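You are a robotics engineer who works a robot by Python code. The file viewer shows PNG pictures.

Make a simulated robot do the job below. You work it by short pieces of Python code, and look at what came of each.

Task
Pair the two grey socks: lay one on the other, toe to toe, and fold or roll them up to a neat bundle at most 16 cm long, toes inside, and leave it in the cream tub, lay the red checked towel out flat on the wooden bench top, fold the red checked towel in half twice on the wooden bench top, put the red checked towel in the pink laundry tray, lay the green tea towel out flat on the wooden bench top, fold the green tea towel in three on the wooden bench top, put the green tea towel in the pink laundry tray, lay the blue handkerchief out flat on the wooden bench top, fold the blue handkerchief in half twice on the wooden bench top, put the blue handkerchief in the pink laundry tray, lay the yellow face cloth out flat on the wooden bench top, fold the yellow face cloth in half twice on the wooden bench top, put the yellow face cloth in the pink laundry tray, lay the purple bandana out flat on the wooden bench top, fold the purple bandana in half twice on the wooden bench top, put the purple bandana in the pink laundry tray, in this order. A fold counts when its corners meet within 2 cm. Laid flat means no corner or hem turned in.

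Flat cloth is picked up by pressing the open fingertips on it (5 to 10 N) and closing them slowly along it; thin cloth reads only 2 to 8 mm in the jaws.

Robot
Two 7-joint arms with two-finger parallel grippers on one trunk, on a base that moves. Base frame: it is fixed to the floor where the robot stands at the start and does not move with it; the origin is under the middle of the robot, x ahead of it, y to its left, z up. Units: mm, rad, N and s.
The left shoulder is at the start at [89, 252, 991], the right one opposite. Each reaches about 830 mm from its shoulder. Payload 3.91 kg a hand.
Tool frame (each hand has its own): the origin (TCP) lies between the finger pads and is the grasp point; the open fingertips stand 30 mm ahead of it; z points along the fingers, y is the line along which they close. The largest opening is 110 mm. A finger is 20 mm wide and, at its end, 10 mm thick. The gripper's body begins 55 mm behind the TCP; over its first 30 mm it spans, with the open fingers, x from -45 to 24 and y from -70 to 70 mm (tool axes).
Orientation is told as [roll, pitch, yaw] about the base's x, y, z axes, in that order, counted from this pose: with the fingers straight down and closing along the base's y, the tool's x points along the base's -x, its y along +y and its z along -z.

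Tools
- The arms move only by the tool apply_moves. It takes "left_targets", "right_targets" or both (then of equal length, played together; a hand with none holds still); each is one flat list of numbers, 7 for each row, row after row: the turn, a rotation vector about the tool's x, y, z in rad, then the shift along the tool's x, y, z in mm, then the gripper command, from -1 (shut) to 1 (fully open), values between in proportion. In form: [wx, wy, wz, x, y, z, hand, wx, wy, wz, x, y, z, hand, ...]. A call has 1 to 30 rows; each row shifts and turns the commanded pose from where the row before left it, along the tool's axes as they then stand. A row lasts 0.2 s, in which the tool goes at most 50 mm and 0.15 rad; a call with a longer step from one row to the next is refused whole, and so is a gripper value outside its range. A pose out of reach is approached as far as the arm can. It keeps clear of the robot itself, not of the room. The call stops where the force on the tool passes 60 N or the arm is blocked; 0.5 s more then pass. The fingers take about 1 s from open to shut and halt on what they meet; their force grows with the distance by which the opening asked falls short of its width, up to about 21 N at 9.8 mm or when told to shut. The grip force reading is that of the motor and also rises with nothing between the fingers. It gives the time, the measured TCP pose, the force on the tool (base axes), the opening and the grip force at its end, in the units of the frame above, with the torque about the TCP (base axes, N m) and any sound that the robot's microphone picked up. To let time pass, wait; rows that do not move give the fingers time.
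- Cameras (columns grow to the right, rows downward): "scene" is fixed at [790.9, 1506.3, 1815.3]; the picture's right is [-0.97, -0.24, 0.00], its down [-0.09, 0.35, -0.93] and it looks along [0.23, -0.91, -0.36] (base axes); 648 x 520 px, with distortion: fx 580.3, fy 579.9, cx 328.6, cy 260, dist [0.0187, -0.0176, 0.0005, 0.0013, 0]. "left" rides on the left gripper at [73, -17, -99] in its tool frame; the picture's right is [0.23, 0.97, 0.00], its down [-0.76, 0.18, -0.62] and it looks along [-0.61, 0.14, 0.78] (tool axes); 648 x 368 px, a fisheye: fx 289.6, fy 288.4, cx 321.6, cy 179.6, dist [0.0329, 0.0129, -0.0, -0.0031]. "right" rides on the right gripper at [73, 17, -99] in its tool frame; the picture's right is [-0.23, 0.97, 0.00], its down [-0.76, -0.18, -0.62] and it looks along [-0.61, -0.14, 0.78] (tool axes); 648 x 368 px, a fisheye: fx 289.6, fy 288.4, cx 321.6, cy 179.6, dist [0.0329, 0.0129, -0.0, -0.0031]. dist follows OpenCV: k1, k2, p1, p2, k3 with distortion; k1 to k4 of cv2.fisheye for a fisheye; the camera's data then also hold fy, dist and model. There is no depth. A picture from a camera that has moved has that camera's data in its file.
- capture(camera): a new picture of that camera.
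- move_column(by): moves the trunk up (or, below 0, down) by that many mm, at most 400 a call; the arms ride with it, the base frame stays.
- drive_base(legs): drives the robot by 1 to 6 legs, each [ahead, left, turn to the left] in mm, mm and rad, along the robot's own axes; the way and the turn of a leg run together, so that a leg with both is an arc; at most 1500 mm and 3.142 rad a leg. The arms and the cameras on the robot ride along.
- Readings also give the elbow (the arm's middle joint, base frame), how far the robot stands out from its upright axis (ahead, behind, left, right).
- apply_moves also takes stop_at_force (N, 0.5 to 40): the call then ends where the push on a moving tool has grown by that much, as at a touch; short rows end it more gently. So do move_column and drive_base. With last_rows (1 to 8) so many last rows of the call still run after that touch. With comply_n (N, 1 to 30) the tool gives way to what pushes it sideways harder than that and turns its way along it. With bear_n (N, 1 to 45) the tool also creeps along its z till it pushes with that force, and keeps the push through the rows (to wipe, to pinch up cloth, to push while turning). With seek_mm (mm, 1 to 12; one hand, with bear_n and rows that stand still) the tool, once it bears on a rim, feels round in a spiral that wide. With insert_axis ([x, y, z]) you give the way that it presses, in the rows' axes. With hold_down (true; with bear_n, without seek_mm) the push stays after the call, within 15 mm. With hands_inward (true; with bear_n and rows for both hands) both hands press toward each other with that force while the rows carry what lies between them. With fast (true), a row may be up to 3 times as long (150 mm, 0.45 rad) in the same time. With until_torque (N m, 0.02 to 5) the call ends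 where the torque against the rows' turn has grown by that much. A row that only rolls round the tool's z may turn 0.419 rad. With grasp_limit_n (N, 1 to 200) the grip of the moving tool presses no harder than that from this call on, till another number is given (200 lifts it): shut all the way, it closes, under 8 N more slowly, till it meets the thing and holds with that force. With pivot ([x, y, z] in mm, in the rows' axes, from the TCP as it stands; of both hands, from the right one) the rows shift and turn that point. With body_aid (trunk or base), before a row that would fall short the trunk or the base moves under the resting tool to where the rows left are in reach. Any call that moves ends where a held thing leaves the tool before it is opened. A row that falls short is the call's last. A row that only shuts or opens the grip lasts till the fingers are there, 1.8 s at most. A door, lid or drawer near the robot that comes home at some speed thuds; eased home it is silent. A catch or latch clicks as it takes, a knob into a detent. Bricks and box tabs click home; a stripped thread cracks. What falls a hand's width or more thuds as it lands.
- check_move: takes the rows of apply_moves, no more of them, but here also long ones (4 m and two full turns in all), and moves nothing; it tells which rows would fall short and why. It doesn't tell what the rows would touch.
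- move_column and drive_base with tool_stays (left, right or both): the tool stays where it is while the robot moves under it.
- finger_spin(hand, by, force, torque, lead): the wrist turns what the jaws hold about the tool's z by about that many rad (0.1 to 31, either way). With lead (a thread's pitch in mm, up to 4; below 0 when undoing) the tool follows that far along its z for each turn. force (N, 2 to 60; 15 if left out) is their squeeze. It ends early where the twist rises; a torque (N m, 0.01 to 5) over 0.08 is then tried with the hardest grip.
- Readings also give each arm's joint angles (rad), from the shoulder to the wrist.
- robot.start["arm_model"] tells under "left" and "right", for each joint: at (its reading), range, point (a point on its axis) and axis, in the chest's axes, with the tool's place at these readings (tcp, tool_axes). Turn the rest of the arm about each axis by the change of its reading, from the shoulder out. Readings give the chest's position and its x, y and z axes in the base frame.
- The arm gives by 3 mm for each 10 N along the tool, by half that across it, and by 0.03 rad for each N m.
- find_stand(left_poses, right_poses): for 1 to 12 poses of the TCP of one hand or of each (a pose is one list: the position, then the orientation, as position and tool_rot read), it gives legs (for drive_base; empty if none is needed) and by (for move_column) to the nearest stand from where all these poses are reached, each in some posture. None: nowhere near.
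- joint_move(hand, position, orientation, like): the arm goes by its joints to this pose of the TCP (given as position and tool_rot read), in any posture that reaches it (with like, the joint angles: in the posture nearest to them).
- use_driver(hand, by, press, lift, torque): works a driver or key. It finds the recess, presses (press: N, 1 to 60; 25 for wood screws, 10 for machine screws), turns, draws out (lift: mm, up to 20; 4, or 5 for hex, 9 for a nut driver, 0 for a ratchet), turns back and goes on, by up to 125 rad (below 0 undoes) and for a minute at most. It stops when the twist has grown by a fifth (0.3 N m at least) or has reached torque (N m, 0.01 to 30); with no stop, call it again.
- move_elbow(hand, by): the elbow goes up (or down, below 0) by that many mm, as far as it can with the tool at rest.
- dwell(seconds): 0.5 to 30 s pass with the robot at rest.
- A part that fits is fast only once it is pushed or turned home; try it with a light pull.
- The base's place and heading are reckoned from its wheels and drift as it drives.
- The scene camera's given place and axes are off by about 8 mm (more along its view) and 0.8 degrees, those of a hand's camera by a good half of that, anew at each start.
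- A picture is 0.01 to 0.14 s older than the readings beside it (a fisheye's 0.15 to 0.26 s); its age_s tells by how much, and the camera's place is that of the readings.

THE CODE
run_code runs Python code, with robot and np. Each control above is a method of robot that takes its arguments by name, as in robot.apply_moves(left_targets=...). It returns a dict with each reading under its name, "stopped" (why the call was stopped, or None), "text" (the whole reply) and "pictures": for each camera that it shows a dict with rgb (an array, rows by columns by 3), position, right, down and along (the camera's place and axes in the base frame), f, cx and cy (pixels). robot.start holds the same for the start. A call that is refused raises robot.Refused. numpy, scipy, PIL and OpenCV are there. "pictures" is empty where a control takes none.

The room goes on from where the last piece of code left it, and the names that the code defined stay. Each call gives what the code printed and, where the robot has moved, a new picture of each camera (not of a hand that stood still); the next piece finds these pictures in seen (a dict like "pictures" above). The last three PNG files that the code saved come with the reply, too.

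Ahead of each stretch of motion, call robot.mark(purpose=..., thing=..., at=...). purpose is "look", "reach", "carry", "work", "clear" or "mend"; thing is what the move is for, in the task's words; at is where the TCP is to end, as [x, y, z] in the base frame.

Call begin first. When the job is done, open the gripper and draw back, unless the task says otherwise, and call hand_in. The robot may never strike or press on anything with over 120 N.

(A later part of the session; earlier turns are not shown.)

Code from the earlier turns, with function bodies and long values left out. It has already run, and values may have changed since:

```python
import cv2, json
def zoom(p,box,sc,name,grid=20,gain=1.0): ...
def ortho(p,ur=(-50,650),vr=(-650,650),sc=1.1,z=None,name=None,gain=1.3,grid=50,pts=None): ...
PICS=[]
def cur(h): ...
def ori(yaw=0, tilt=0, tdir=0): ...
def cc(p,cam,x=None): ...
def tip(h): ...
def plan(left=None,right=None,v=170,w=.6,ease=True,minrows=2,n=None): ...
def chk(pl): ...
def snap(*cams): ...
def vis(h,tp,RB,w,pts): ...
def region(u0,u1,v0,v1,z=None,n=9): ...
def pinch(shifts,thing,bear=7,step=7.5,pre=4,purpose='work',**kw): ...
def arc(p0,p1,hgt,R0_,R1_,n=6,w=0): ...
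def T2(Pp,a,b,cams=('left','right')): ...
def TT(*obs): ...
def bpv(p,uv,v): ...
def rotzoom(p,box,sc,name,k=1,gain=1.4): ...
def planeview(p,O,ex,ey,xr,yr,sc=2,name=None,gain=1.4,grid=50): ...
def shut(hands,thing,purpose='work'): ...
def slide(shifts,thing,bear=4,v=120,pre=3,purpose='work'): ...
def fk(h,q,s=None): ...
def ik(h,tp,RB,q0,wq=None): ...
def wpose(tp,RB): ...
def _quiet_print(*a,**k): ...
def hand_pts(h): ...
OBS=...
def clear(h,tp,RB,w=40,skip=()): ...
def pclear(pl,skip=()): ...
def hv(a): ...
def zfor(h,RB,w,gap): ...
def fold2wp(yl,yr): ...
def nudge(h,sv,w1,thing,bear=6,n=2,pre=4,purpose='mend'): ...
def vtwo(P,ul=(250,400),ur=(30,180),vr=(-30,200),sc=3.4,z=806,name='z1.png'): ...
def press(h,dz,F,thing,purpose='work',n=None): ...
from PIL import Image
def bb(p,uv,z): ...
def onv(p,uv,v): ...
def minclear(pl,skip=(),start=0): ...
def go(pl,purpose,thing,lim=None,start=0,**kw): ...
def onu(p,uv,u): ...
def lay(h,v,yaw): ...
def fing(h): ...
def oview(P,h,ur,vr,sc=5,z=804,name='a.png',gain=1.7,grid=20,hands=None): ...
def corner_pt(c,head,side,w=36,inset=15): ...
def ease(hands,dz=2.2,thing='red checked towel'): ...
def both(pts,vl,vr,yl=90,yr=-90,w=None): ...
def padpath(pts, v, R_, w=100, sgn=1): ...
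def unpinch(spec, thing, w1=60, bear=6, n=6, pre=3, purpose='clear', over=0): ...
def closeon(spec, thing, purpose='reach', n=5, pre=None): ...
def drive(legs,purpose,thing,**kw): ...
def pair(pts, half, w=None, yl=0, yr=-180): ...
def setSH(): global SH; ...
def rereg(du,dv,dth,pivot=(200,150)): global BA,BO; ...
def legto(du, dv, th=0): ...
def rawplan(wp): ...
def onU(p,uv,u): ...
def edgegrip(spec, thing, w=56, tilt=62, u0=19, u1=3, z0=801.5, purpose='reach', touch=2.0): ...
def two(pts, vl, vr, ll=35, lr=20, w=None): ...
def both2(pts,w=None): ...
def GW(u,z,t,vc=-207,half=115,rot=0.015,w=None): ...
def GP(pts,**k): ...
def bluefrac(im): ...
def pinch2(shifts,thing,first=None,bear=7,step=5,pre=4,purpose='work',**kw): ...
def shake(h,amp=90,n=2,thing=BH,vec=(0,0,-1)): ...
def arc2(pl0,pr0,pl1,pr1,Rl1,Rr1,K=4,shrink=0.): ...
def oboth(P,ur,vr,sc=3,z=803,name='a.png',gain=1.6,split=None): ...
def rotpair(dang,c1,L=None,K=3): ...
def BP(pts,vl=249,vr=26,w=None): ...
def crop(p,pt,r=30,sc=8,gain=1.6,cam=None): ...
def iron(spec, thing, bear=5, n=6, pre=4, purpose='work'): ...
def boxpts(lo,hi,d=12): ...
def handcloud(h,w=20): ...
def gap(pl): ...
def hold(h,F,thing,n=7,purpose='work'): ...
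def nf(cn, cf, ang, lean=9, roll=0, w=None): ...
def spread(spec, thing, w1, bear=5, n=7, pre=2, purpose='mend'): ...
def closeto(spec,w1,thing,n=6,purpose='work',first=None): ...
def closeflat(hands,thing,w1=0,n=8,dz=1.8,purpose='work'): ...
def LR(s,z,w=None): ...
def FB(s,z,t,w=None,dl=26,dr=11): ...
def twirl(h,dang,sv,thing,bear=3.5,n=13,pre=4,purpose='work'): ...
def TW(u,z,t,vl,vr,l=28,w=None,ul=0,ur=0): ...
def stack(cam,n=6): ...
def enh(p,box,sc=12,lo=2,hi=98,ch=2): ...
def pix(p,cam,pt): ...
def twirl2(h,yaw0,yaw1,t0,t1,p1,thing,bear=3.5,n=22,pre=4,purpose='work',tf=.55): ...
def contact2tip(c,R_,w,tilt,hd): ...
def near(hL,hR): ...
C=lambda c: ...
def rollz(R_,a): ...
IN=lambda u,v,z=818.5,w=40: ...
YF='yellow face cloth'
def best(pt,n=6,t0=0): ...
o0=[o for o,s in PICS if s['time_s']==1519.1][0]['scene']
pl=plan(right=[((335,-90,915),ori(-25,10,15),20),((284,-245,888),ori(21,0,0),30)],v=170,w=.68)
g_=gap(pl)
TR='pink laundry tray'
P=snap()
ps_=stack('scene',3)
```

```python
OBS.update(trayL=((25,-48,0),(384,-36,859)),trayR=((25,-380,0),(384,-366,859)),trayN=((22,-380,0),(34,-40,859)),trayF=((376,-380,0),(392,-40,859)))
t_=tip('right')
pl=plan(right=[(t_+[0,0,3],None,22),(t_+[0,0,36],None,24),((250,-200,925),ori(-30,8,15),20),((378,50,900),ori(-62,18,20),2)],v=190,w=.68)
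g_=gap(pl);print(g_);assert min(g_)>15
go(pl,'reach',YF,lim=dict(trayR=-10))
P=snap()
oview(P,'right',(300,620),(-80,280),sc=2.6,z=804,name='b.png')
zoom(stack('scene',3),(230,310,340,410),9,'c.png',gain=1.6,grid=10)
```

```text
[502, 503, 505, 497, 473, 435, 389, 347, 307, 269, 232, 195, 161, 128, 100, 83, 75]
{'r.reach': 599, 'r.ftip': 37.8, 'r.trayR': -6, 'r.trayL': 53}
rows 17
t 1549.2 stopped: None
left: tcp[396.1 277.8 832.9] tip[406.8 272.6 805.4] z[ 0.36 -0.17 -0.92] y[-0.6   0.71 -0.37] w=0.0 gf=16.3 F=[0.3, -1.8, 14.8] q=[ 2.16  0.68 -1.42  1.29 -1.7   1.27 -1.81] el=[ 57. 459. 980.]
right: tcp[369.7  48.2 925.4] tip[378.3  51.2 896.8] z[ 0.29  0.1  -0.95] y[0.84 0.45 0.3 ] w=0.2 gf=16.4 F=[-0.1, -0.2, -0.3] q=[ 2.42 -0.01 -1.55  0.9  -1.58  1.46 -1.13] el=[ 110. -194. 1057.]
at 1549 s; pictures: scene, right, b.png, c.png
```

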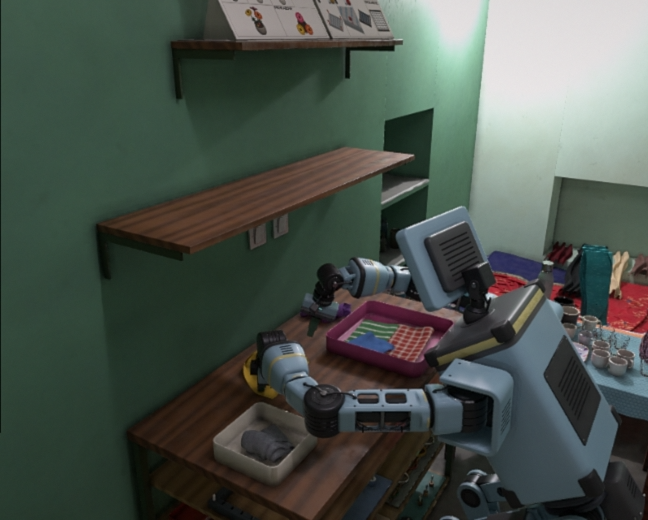

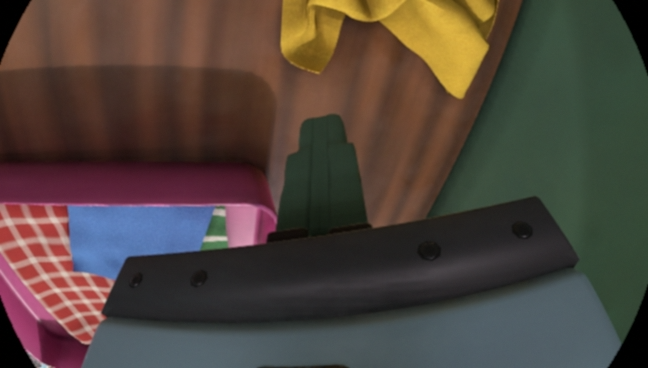

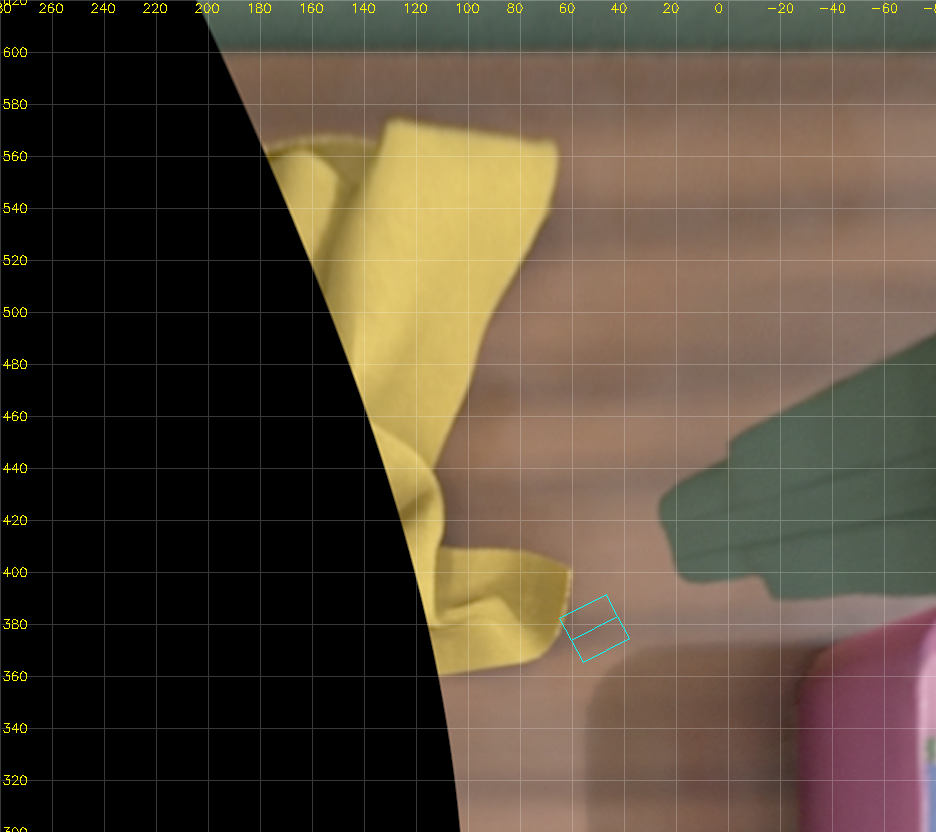

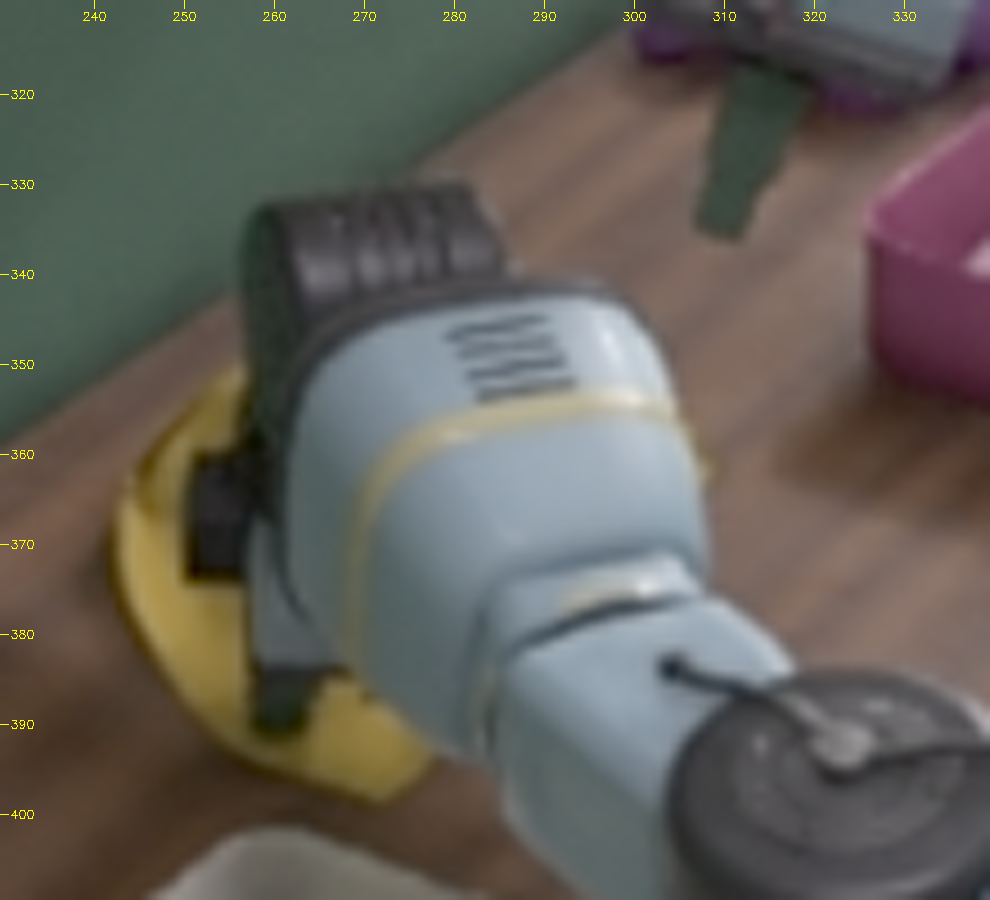

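```python
Rq=ori(-66,20,20)
pl=plan(right=[((391,80,850),Rq,2),((393,84,811),Rq,2)],v=120)
g_=gap(pl);print(g_);assert min(g_)>12
go(pl,'work',YF,quiet=True)
press('right',9,3,YF,n=3)
slide({'right':(-8,-22,0)},YF,bear=3,v=50,pre=2)
P=snap()
oview(P,'right',(300,620),(-60,260),sc=3,z=804,name='b.png')
oview(P,'left',(300,620),(-20,340),sc=2.6,z=804,name='a.png')
```

```text
[67, 50, 36, 26, 20, 17]
{'r.reach': 609, 'r.ftip': 6.0, 'r.trayL': 43}
t 1551.9 stopped: None
left: tcp[396.1 277.8 832.9] tip[406.9 272.6 805.4] z[ 0.36 -0.17 -0.92] y[-0.6   0.71 -0.37] w=0.0 gf=16.5 F=[0.3, -1.5, 13.5] q=[ 2.16  0.68 -1.42  1.29 -1.7   1.27 -1.81] el=[ 57. 459. 980.]
right: tcp[383.6  78.5 832.6] tip[393.2  82.1 804.4] z[ 0.32  0.12 -0.94] y[0.86 0.38 0.34] w=0.2 gf=16.8 F=[0.8, 0.4, 1.4] q=[ 2.27 -0.09 -1.62  0.82 -1.68  1.28 -1.04] el=[ 113. -170. 1008.]
t 1553.7 stopped: None
left: tcp[396.1 277.8 832.9] tip[406.9 272.6 805.4] z[ 0.36 -0.17 -0.92] y[-0.6   0.71 -0.37] w=0.0 gf=16.4 F=[0.9, -1.8, 14.5] q=[ 2.15  0.68 -1.42  1.29 -1.7   1.27 -1.81] el=[ 57. 459. 980.]
right: tcp[376.4  58.1 832.1] tip[386.1  61.9 804. ] z[ 0.32  0.12 -0.94] y[0.86 0.38 0.35] w=0.2 gf=16.6 F=[1.5, 1.7, 6.1] q=[ 2.28  0.01 -1.62  0.97 -1.69  1.28 -0.99] el=[ 117. -203. 1010.]
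at 1554 s; pictures: scene, right, b.png, a.png
```

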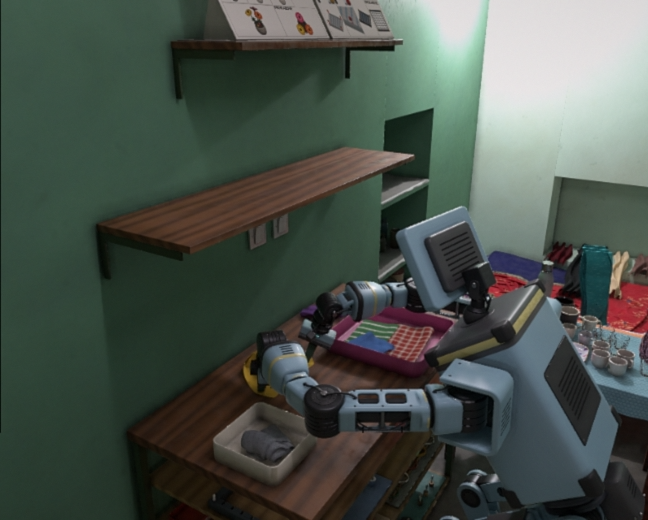

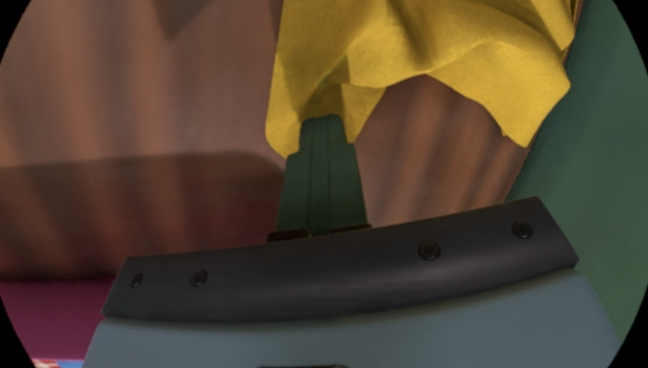

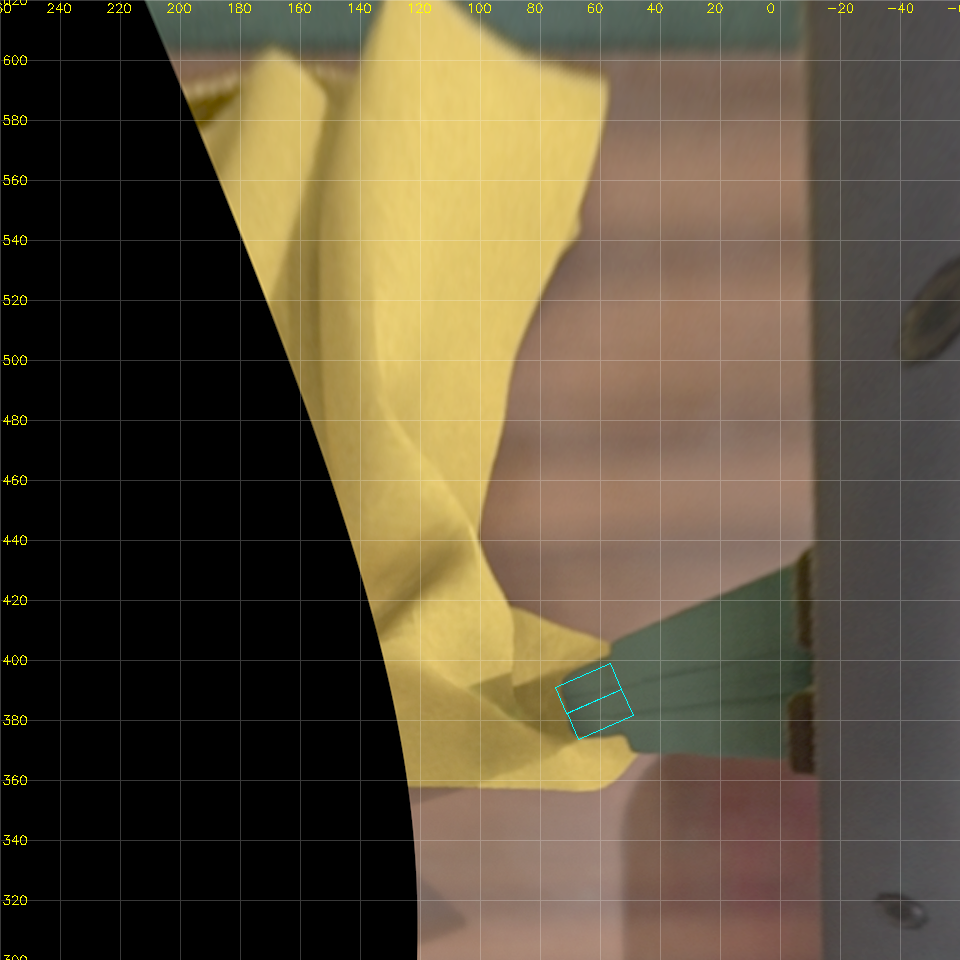

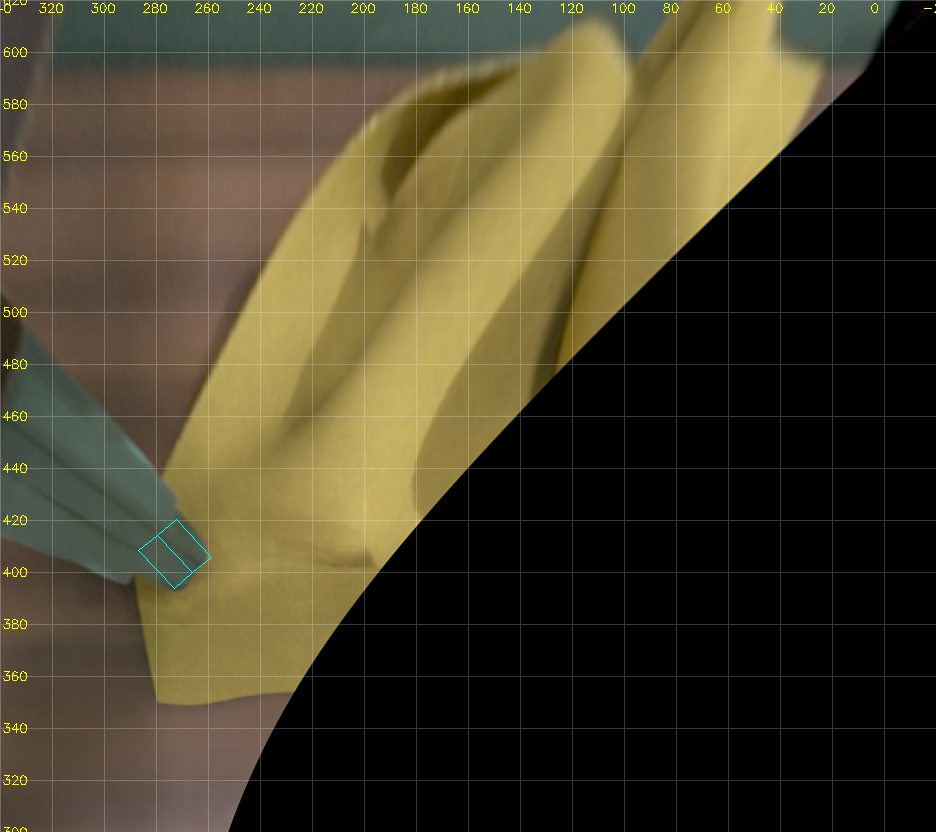

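```python
pl=plan(left=[(tip('left')+[-190,-14,0],None,None)],right=[(tip('right')+[-190,-14,0],None,None)]);print(minclear(pl),chk(pl))
slide({'left':(-190,-14,2.5),'right':(-190,-14,0)},YF,bear=4,v=130,pre=1)
drive([legto(-222,0)],'work',YF,tool_stays='both')
P=snap()
oboth(P,(120,500),(-20,340),sc=2.4,z=804)
zoom(stack('scene',3),(250,330,370,430),8,'c.png',gain=1.6,grid=10)
```

```text
{('left', 'bench'): 53, ('left', 'tub'): -5, ('left', 'reach'): 536, ('left', 'ftip'): -1.2, ('right', 'bench'): 58, ('right', 'reach'): 583, ('right', 'ftip'): -1.0, ('right', 'trayL'): 5, ('right', 'trayF'): 52} every row is in reach
t 1556.1 stopped: None
left: tcp[211.5 265.2 833.3] tip[222.9 260.  806. ] z[ 0.38 -0.17 -0.91] y[-0.59  0.71 -0.38] w=0.0 gf=16.5 F=[5.9, -1.4, 27.7] q=[ 2.1   1.06 -1.39  2.14 -1.82  1.33 -1.32] el=[-33. 551. 972.]
right: tcp[192.7  44.6 832.7] tip[203.   48.6 804.8] z[ 0.34  0.13 -0.93] y[0.85 0.38 0.37] w=0.2 gf=16.5 F=[6.7, 0.7, 25.2] q=[ 2.33  0.26 -1.64  1.88 -1.82  1.39 -0.32] el=[ 114. -286. 1027.]
base offset [-218.2   -0.9] heading -0.001 dz -4
t 1561.3 stopped: None
left: tcp[211.2 266.4 833.6] tip[222.1 261.2 806.2] z[ 0.37 -0.17 -0.91] y[-0.6   0.71 -0.37] w=0.0 gf=16.7 F=[0.5, 3.3, 21.7] q=[ 2.15  0.37 -1.41  1.18 -1.82  1.29 -1.6 ] el=[-90. 498. 976.]
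right: tcp[191.7  46.3 831.7] tip[201.6  50.4 803.7] z[ 0.33  0.14 -0.93] y[0.85 0.39 0.36] w=0.2 gf=16.5 F=[0.4, 3.1, 19.4] q=[ 2.26  0.37 -1.59  1.24 -1.7   1.26 -1.1 ] el=[ -90. -193. 1003.]
at 1561 s; pictures: scene, right, left, a.png, c.png
```

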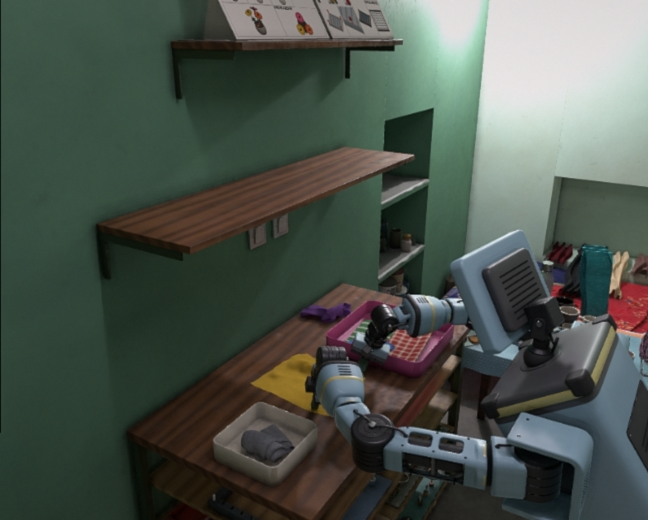

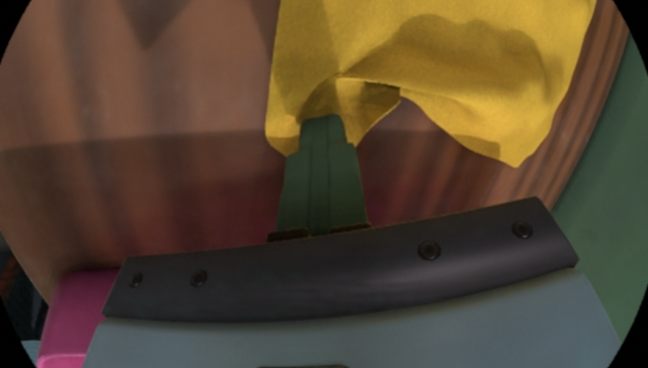

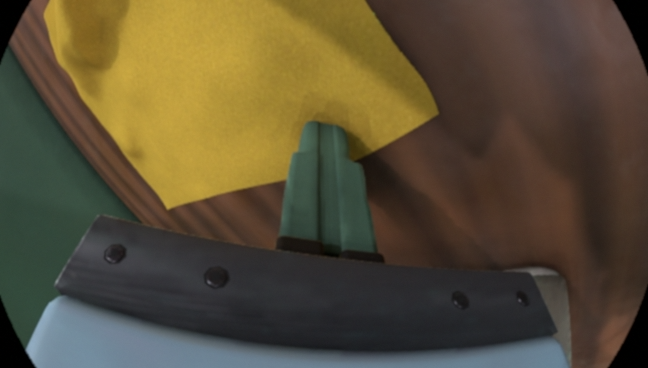

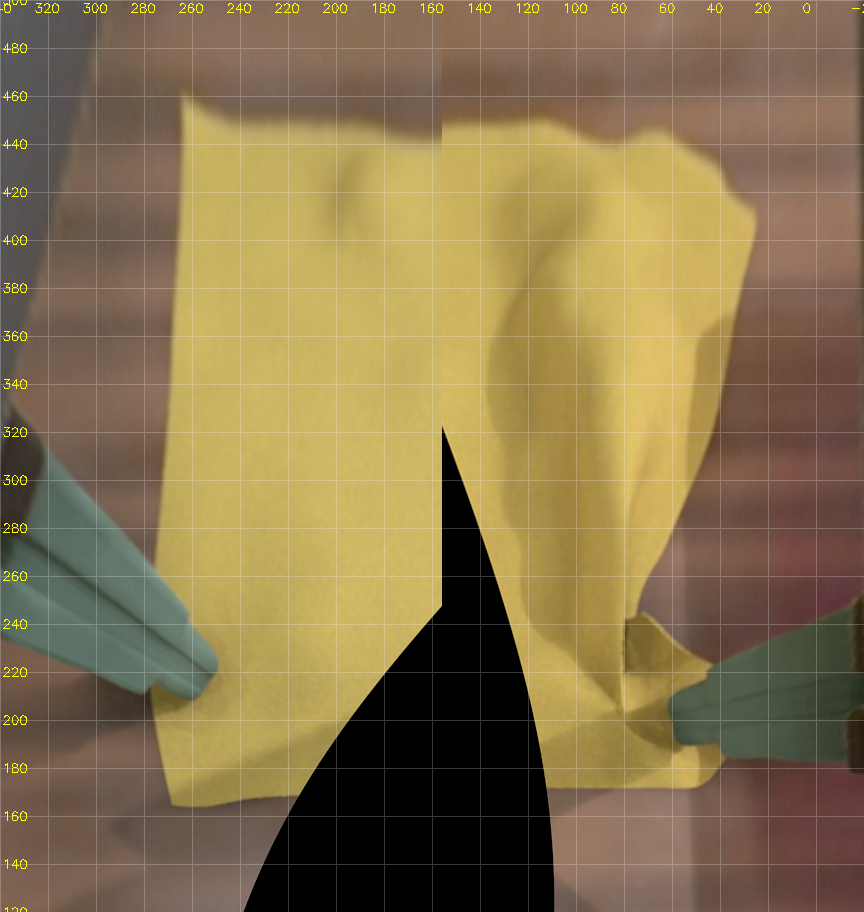

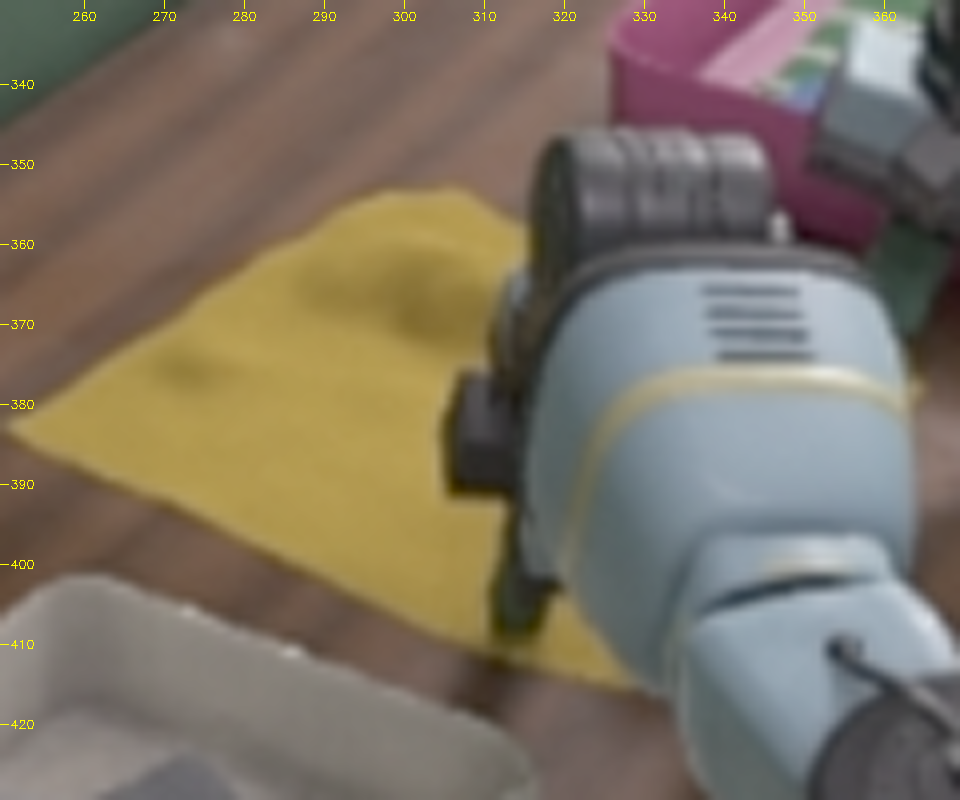

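```python
tl,tr=tip('left'),tip('right')
RL=ori(55,15,-5);RR=ori(-72,17,5)
pl=plan(left=[(tl+[-6,0,3.6],ori(46,20,-18),0),(tl+[-95,2,2.8],RL,0),(tl+[-166,25,2.8],RL,0)],right=[(tr+[-6,0,4.0],ori(-67,19,16),0),(tr+[-95,2,3.4],RR,0),(tr+[-166,25,3.4],RR,0)],v=120)
print(minclear(pl),gap(pl),chk(pl));print([clear('left',p,R_,0).get('tub') for p,R_ in zip(*pl['path']['left'][:2])],clear('left',tl,cur('left')[1],0))
a=PICS[-1][0]['scene']['rgb'][395:490,205:325].astype(int);b=o0['rgb'][395:490,205:325].astype(int)
Image.fromarray(cv2.resize(np.hstack([a,b,np.clip(np.abs(a-b)*3,0,255)]).astype(np.uint8),None,fx=4,fy=4)).save('a.png')
```

```text
{('left', 'reach'): 563, ('left', 'bench'): 56, ('left', 'ftip'): 1.2, ('left', 'tub'): -1, ('right', 'bench'): 59, ('right', 'trayN'): 29, ('right', 'reach'): 551, ('right', 'ftip'): 0.3, ('right', 'trayL'): 8} [30, 18, 12, 7, 4, 6, 6, 6, 6, 6] every row is in reach
[-1, 6, 8, 11, 31, 47, 57, None, None, None] {'tub': -4, 'bench': 53, 'ftip': -0.1, 'reach': 558}
at 1561 s; pictures: scene, a.png
```

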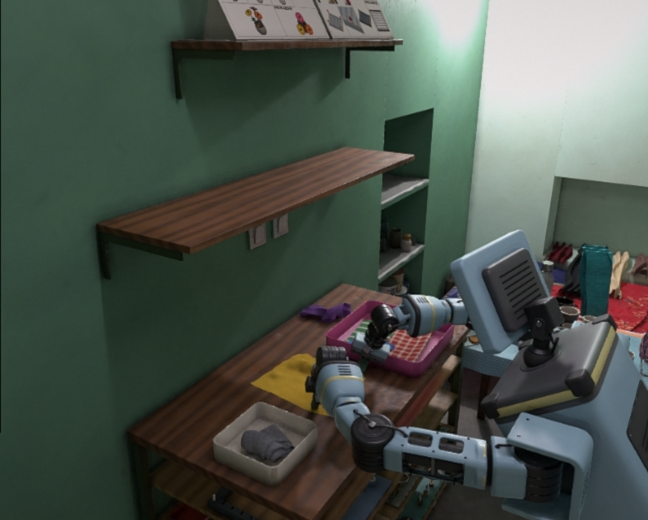

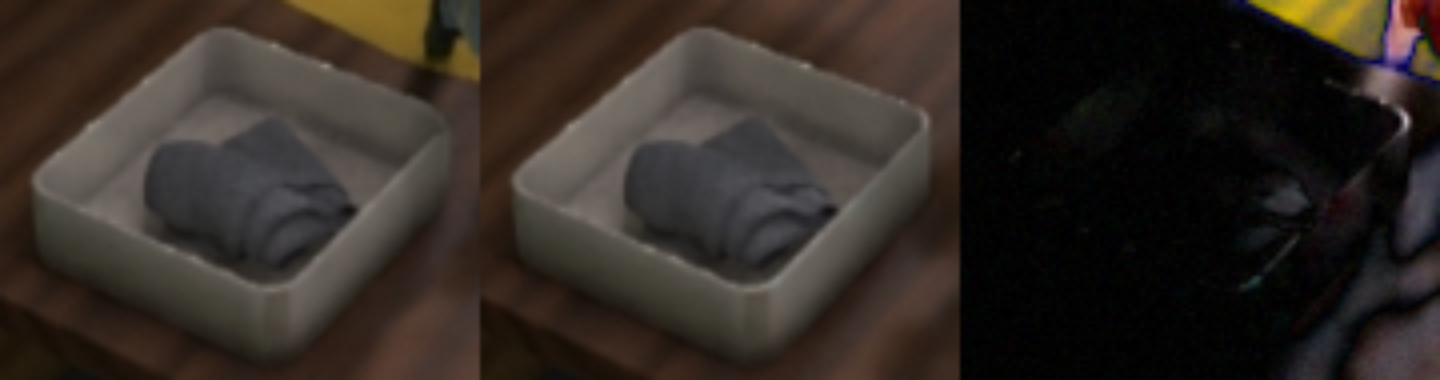

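```python
RL=ori(36,18,-22);RR=ori(-60,19,16)
pl=plan(left=[(tl+[-6,0,3.6],ori(41,21,-24),0),(tl+[-95,2,3.0],RL,0),(tl+[-168,25,3.0],RL,0)],right=[(tr+[-6,0,3.8],ori(-65,20,19),0),(tr+[-95,2,3.5],RR,0),(tr+[-168,25,3.5],RR,0)],v=120)
g_=gap(pl);print(g_,[clear('left',p,R_,0).get('tub') for p,R_ in zip(*pl['path']['left'][:2])]);assert min(g_)>15
go(pl,'work',YF,lim=dict(tub=-4))
P=snap()
oboth(P,(-40,340),(-20,340),sc=2.4,z=804)
zoom(stack('scene',3),(280,340,400,440),8,'c.png',gain=1.6,grid=10)
```

```text
[31, 28, 27, 25, 24, 24, 24, 24, 24] [1, 5, 7, 11, 27, 44, None, None, None]
{'l.reach': 560, 'l.bench': 59, 'l.ftip': 2.8, 'l.tub': 1, 'r.reach': 549, 'r.ftip': 1.7, 'r.trayN': 18, 'r.trayL': 8}
rows 9
t 1564.3 stopped: None
left: tcp[ 49.7 287.9 835. ] tip[ 58.2 284.5 806.4] z[ 0.28 -0.11 -0.95] y[-0.55  0.8  -0.26] w=0.0 gf=17.0 F=[0.1, -0.2, 0.7] q=[ 2.16  0.68 -1.42  1.92 -1.8   1.5  -1.28] el=[-134.  587.  974.]
right: tcp[ 25.5  72.2 836.6] tip[ 34.8  74.9 808.2] z[ 0.31  0.09 -0.95] y[0.82 0.48 0.31] w=0.2 gf=16.8 F=[-0.2, 0.2, 0.0] q=[ 2.34  0.53 -1.63  1.95 -1.76  1.4  -0.64] el=[-110. -244. 1024.]
at 1564 s; pictures: scene, right, left, a.png, c.png
```

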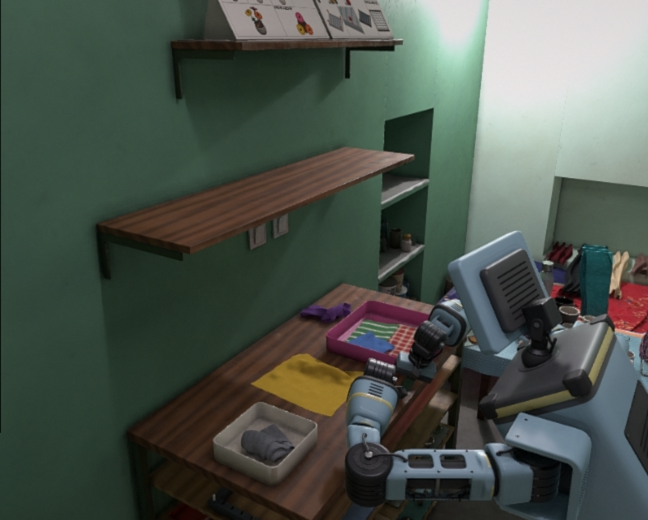

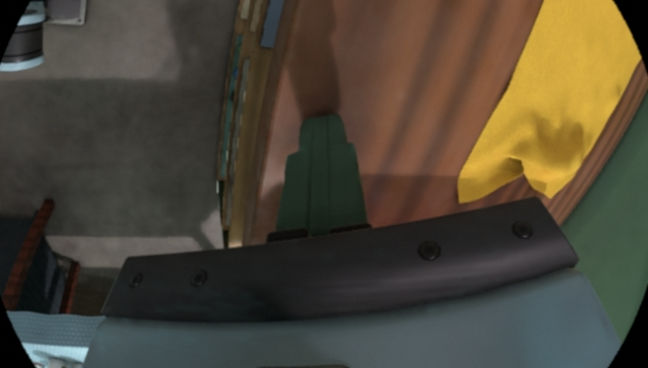

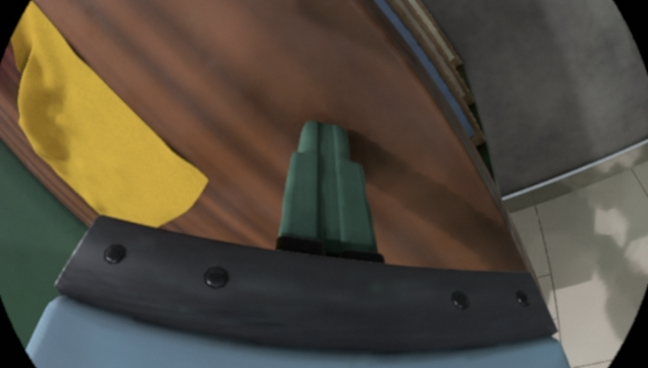

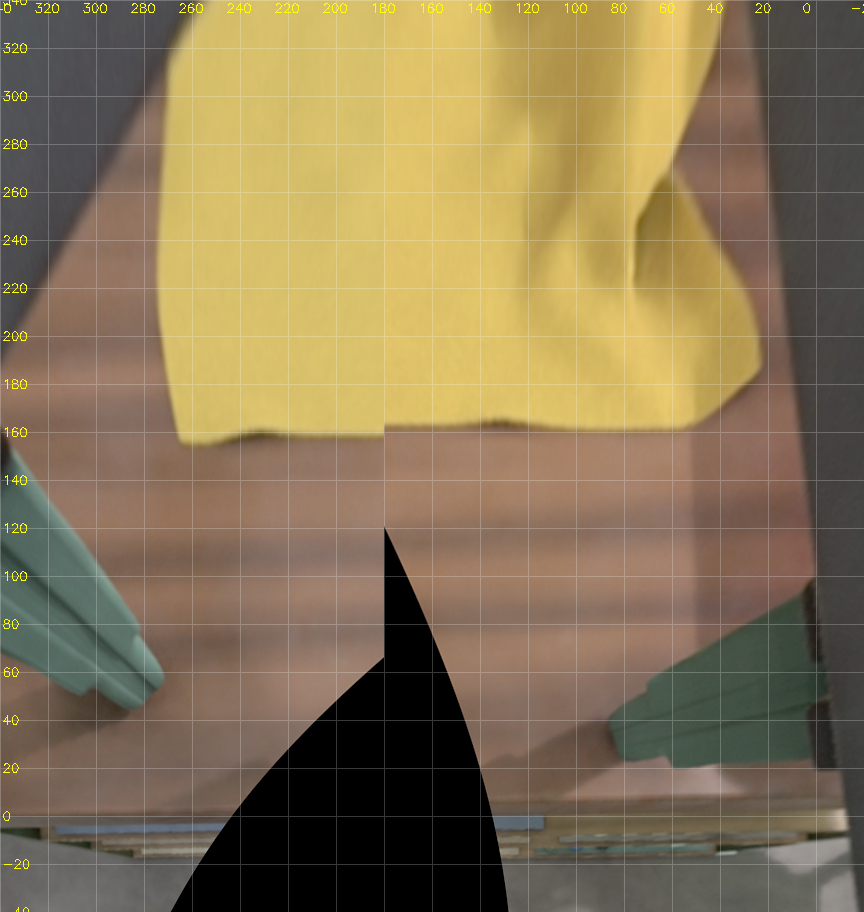

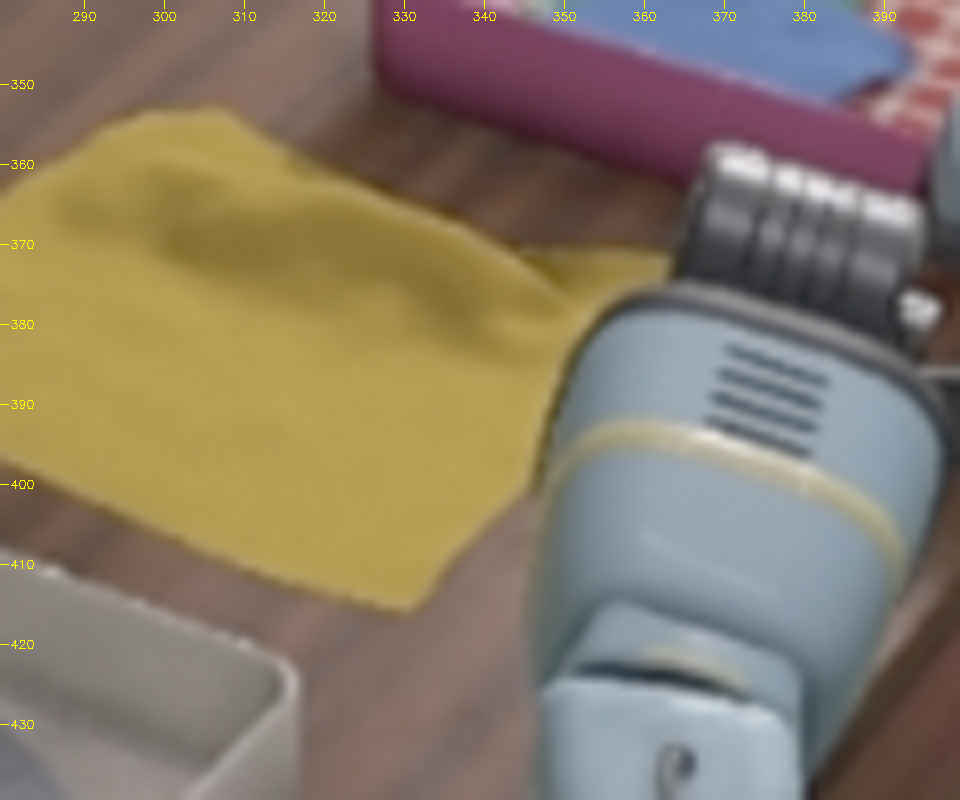

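```python
RL=ori(40,14,-15);RR=ori(-58,15,12)
pl=plan(left=[((110,268,835),RL,0),((200,248,826),RL,0)],right=[((100,60,840),RR,0),((196,42,840),RR,0)],v=150)
g_=gap(pl);print(g_);assert min(g_)>15
go(pl,'mend',YF)
P=snap()
oview(P,'right',(120,340),(-30,190),sc=4,z=804,name='a.png')
zoom(P['right'],(225,0,475,200),4,'b.png',gain=1.6,grid=10)
```

```text
[22, 20, 17, 14, 14, 15, 15, 15]
Traceback (most recent call last):
  File "code626", line 3, in <module>
    g_=gap(pl);print(g_);assert min(g_)>15
                                ^^^^^^^^^^
AssertionError
at 1564 s; pictures: none, as the robot has not moved
```

```python
RL=ori(30,15,-20);RR=ori(-56,16,16)
pl=plan(left=[((110,272,835),RL,0),((200,252,826),RL,0)],right=[((100,60,840),RR,0),((196,42,840),RR,0)],v=150)
g_=gap(pl);print(g_);assert min(g_)>15
go(pl,'mend',YF)
P=snap()
oview(P,'right',(120,340),(-30,190),sc=4,z=804,name='a.png')
zoom(P['right'],(225,0,475,200),4,'b.png',gain=1.6,grid=10)
```

```text
[25, 29, 33, 35, 36, 37, 37, 37]
{'l.reach': 570, 'l.ftip': 5.7, 'l.tub': 33, 'r.trayN': 46, 'r.reach': 563, 'r.ftip': 8.0, 'r.trayL': 45}
rows 8
t 1566.3 stopped: None
left: tcp[190.1 256.2 855.6] tip[197.5 253.5 826.6] z[ 0.25 -0.09 -0.97] y[-0.48  0.86 -0.2 ] w=0.0 gf=16.7 F=[0.0, -0.2, -0.2] q=[ 2.21  0.31 -1.42  1.14 -1.75  1.48 -1.79] el=[-87. 473. 999.]
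right: tcp[187.6  41.  866.3] tip[195.5  43.4 837.5] z[ 0.26  0.08 -0.96] y[0.79 0.55 0.26] w=0.2 gf=16.7 F=[0.1, 0.6, 0.5] q=[ 2.31  0.33 -1.58  1.17 -1.63  1.4  -1.32] el=[ -89. -183. 1026.]
at 1566 s; pictures: scene, right, left, a.png, b.png
```

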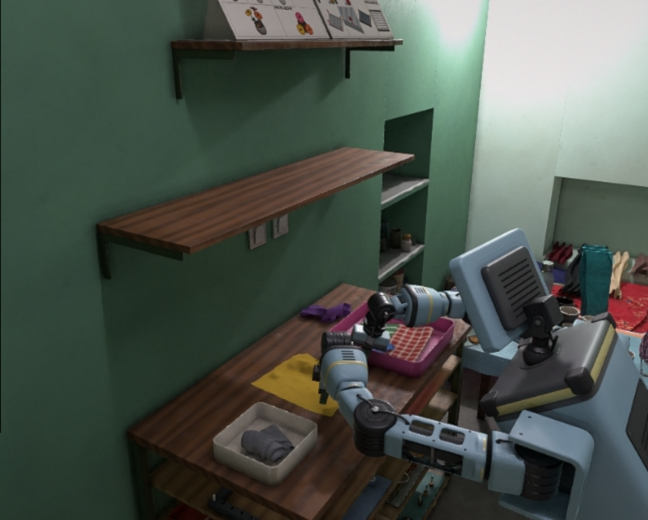

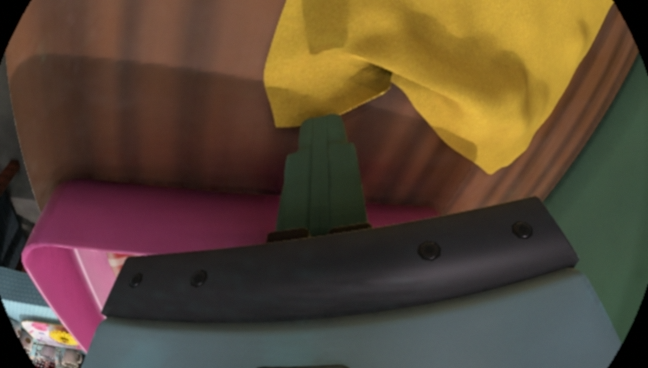

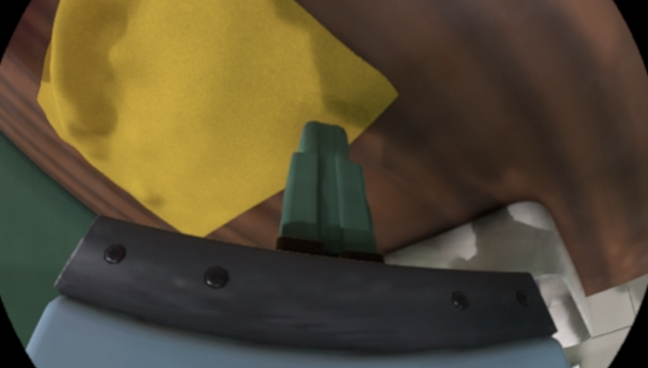

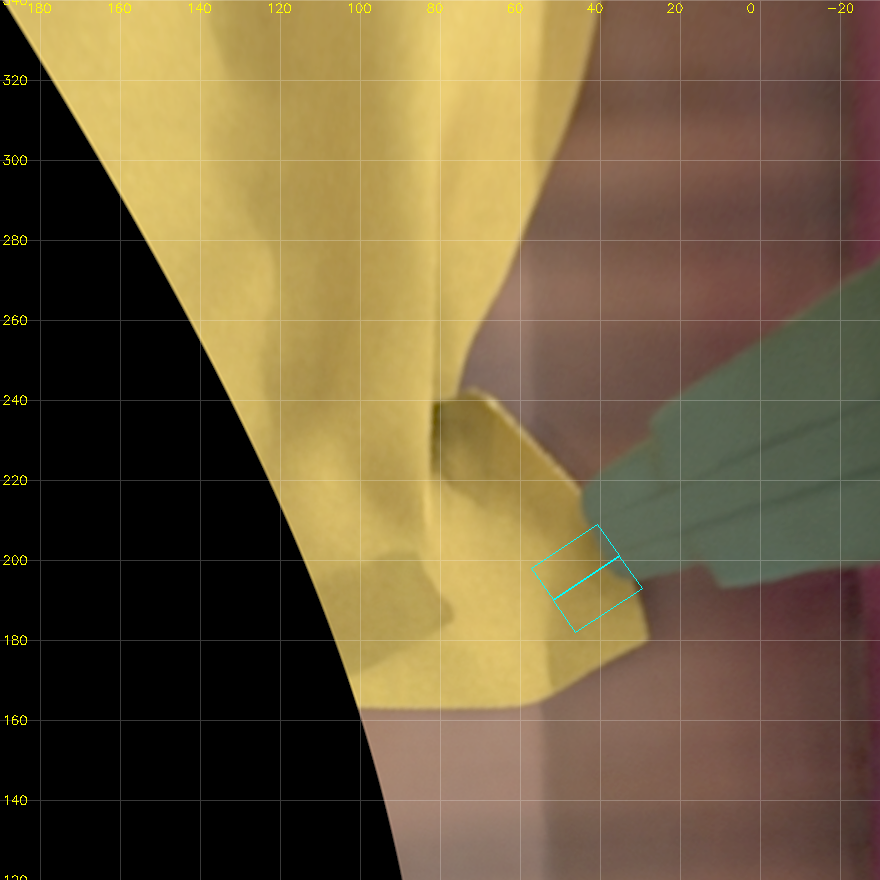

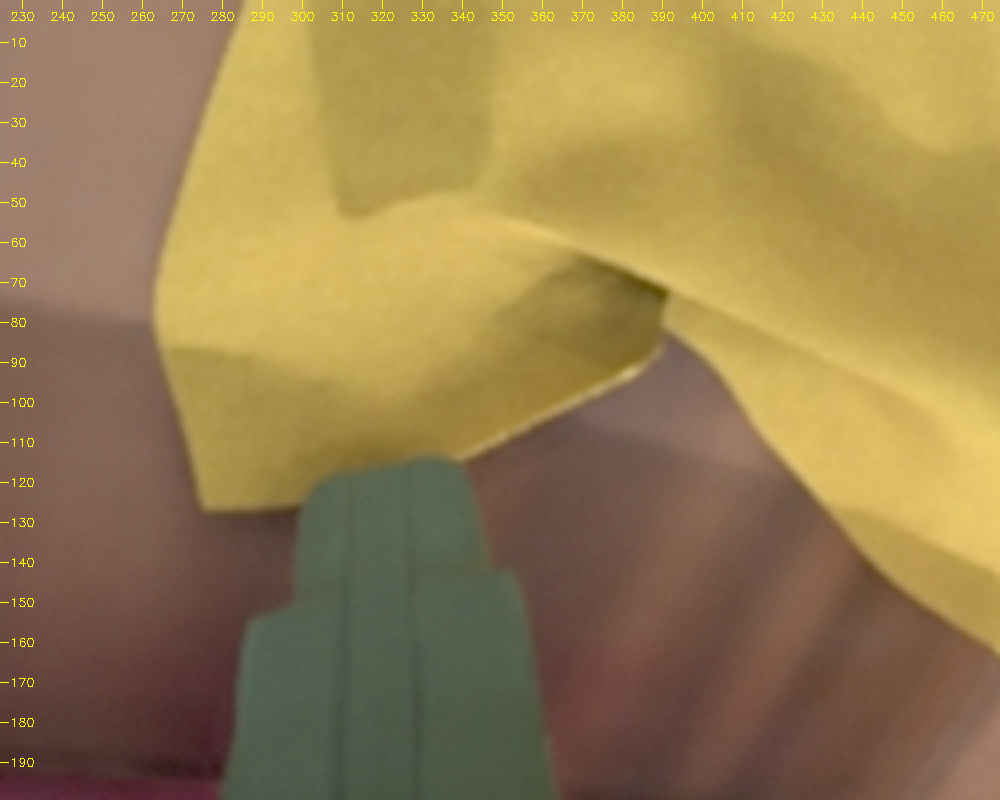

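```python
pl=plan(left=[((203,252,818),RL,0),((205,251,808.5),RL,0)],right=[((200,58,826),RR,0),((204,61,808.5),RR,0)],v=100)
g_=gap(pl);print(g_);assert min(g_)>12
go(pl,'work',YF,quiet=True)
def press2(hands,dz,F,thing,purpose='work'):
    for h in hands: press(h,dz,F,thing,purpose=purpose,n=3)
slide({'left':(-174,24,0),'right':(-174,20,0)},YF,bear=3,v=130,pre=4)
P=snap()
oboth(P,(-40,340),(-20,340),sc=2.4,z=804)
zoom(stack('scene',3),(280,340,400,440),8,'c.png',gain=1.6,grid=10)
```

```text
[32, 23, 19, 19]
{'l.reach': 574, 'l.ftip': 3.9, 'l.tub': 17, 'r.reach': 573, 'r.ftip': 4.0, 'r.trayL': 22}
t 1570.4 stopped: None
left: tcp[ 29.  274.1 834.4] tip[ 36.8 271.3 805.6] z[ 0.26 -0.09 -0.96] y[-0.47  0.86 -0.21] w=0.0 gf=16.2 F=[4.6, -2.0, 18.7] q=[ 2.14  0.64 -1.42  1.95 -1.8   1.53 -1.33] el=[-129.  579.  980.]
right: tcp[ 28.6  79.2 833.2] tip[ 37.1  81.7 804.5] z[ 0.28  0.08 -0.96] y[0.79 0.54 0.28] w=0.2 gf=16.6 F=[5.1, -2.0, 19.6] q=[ 2.28  0.5  -1.6   1.9  -1.77  1.43 -0.74] el=[-104. -235. 1016.]
at 1570 s; pictures: scene, right, left, a.png, c.png
```

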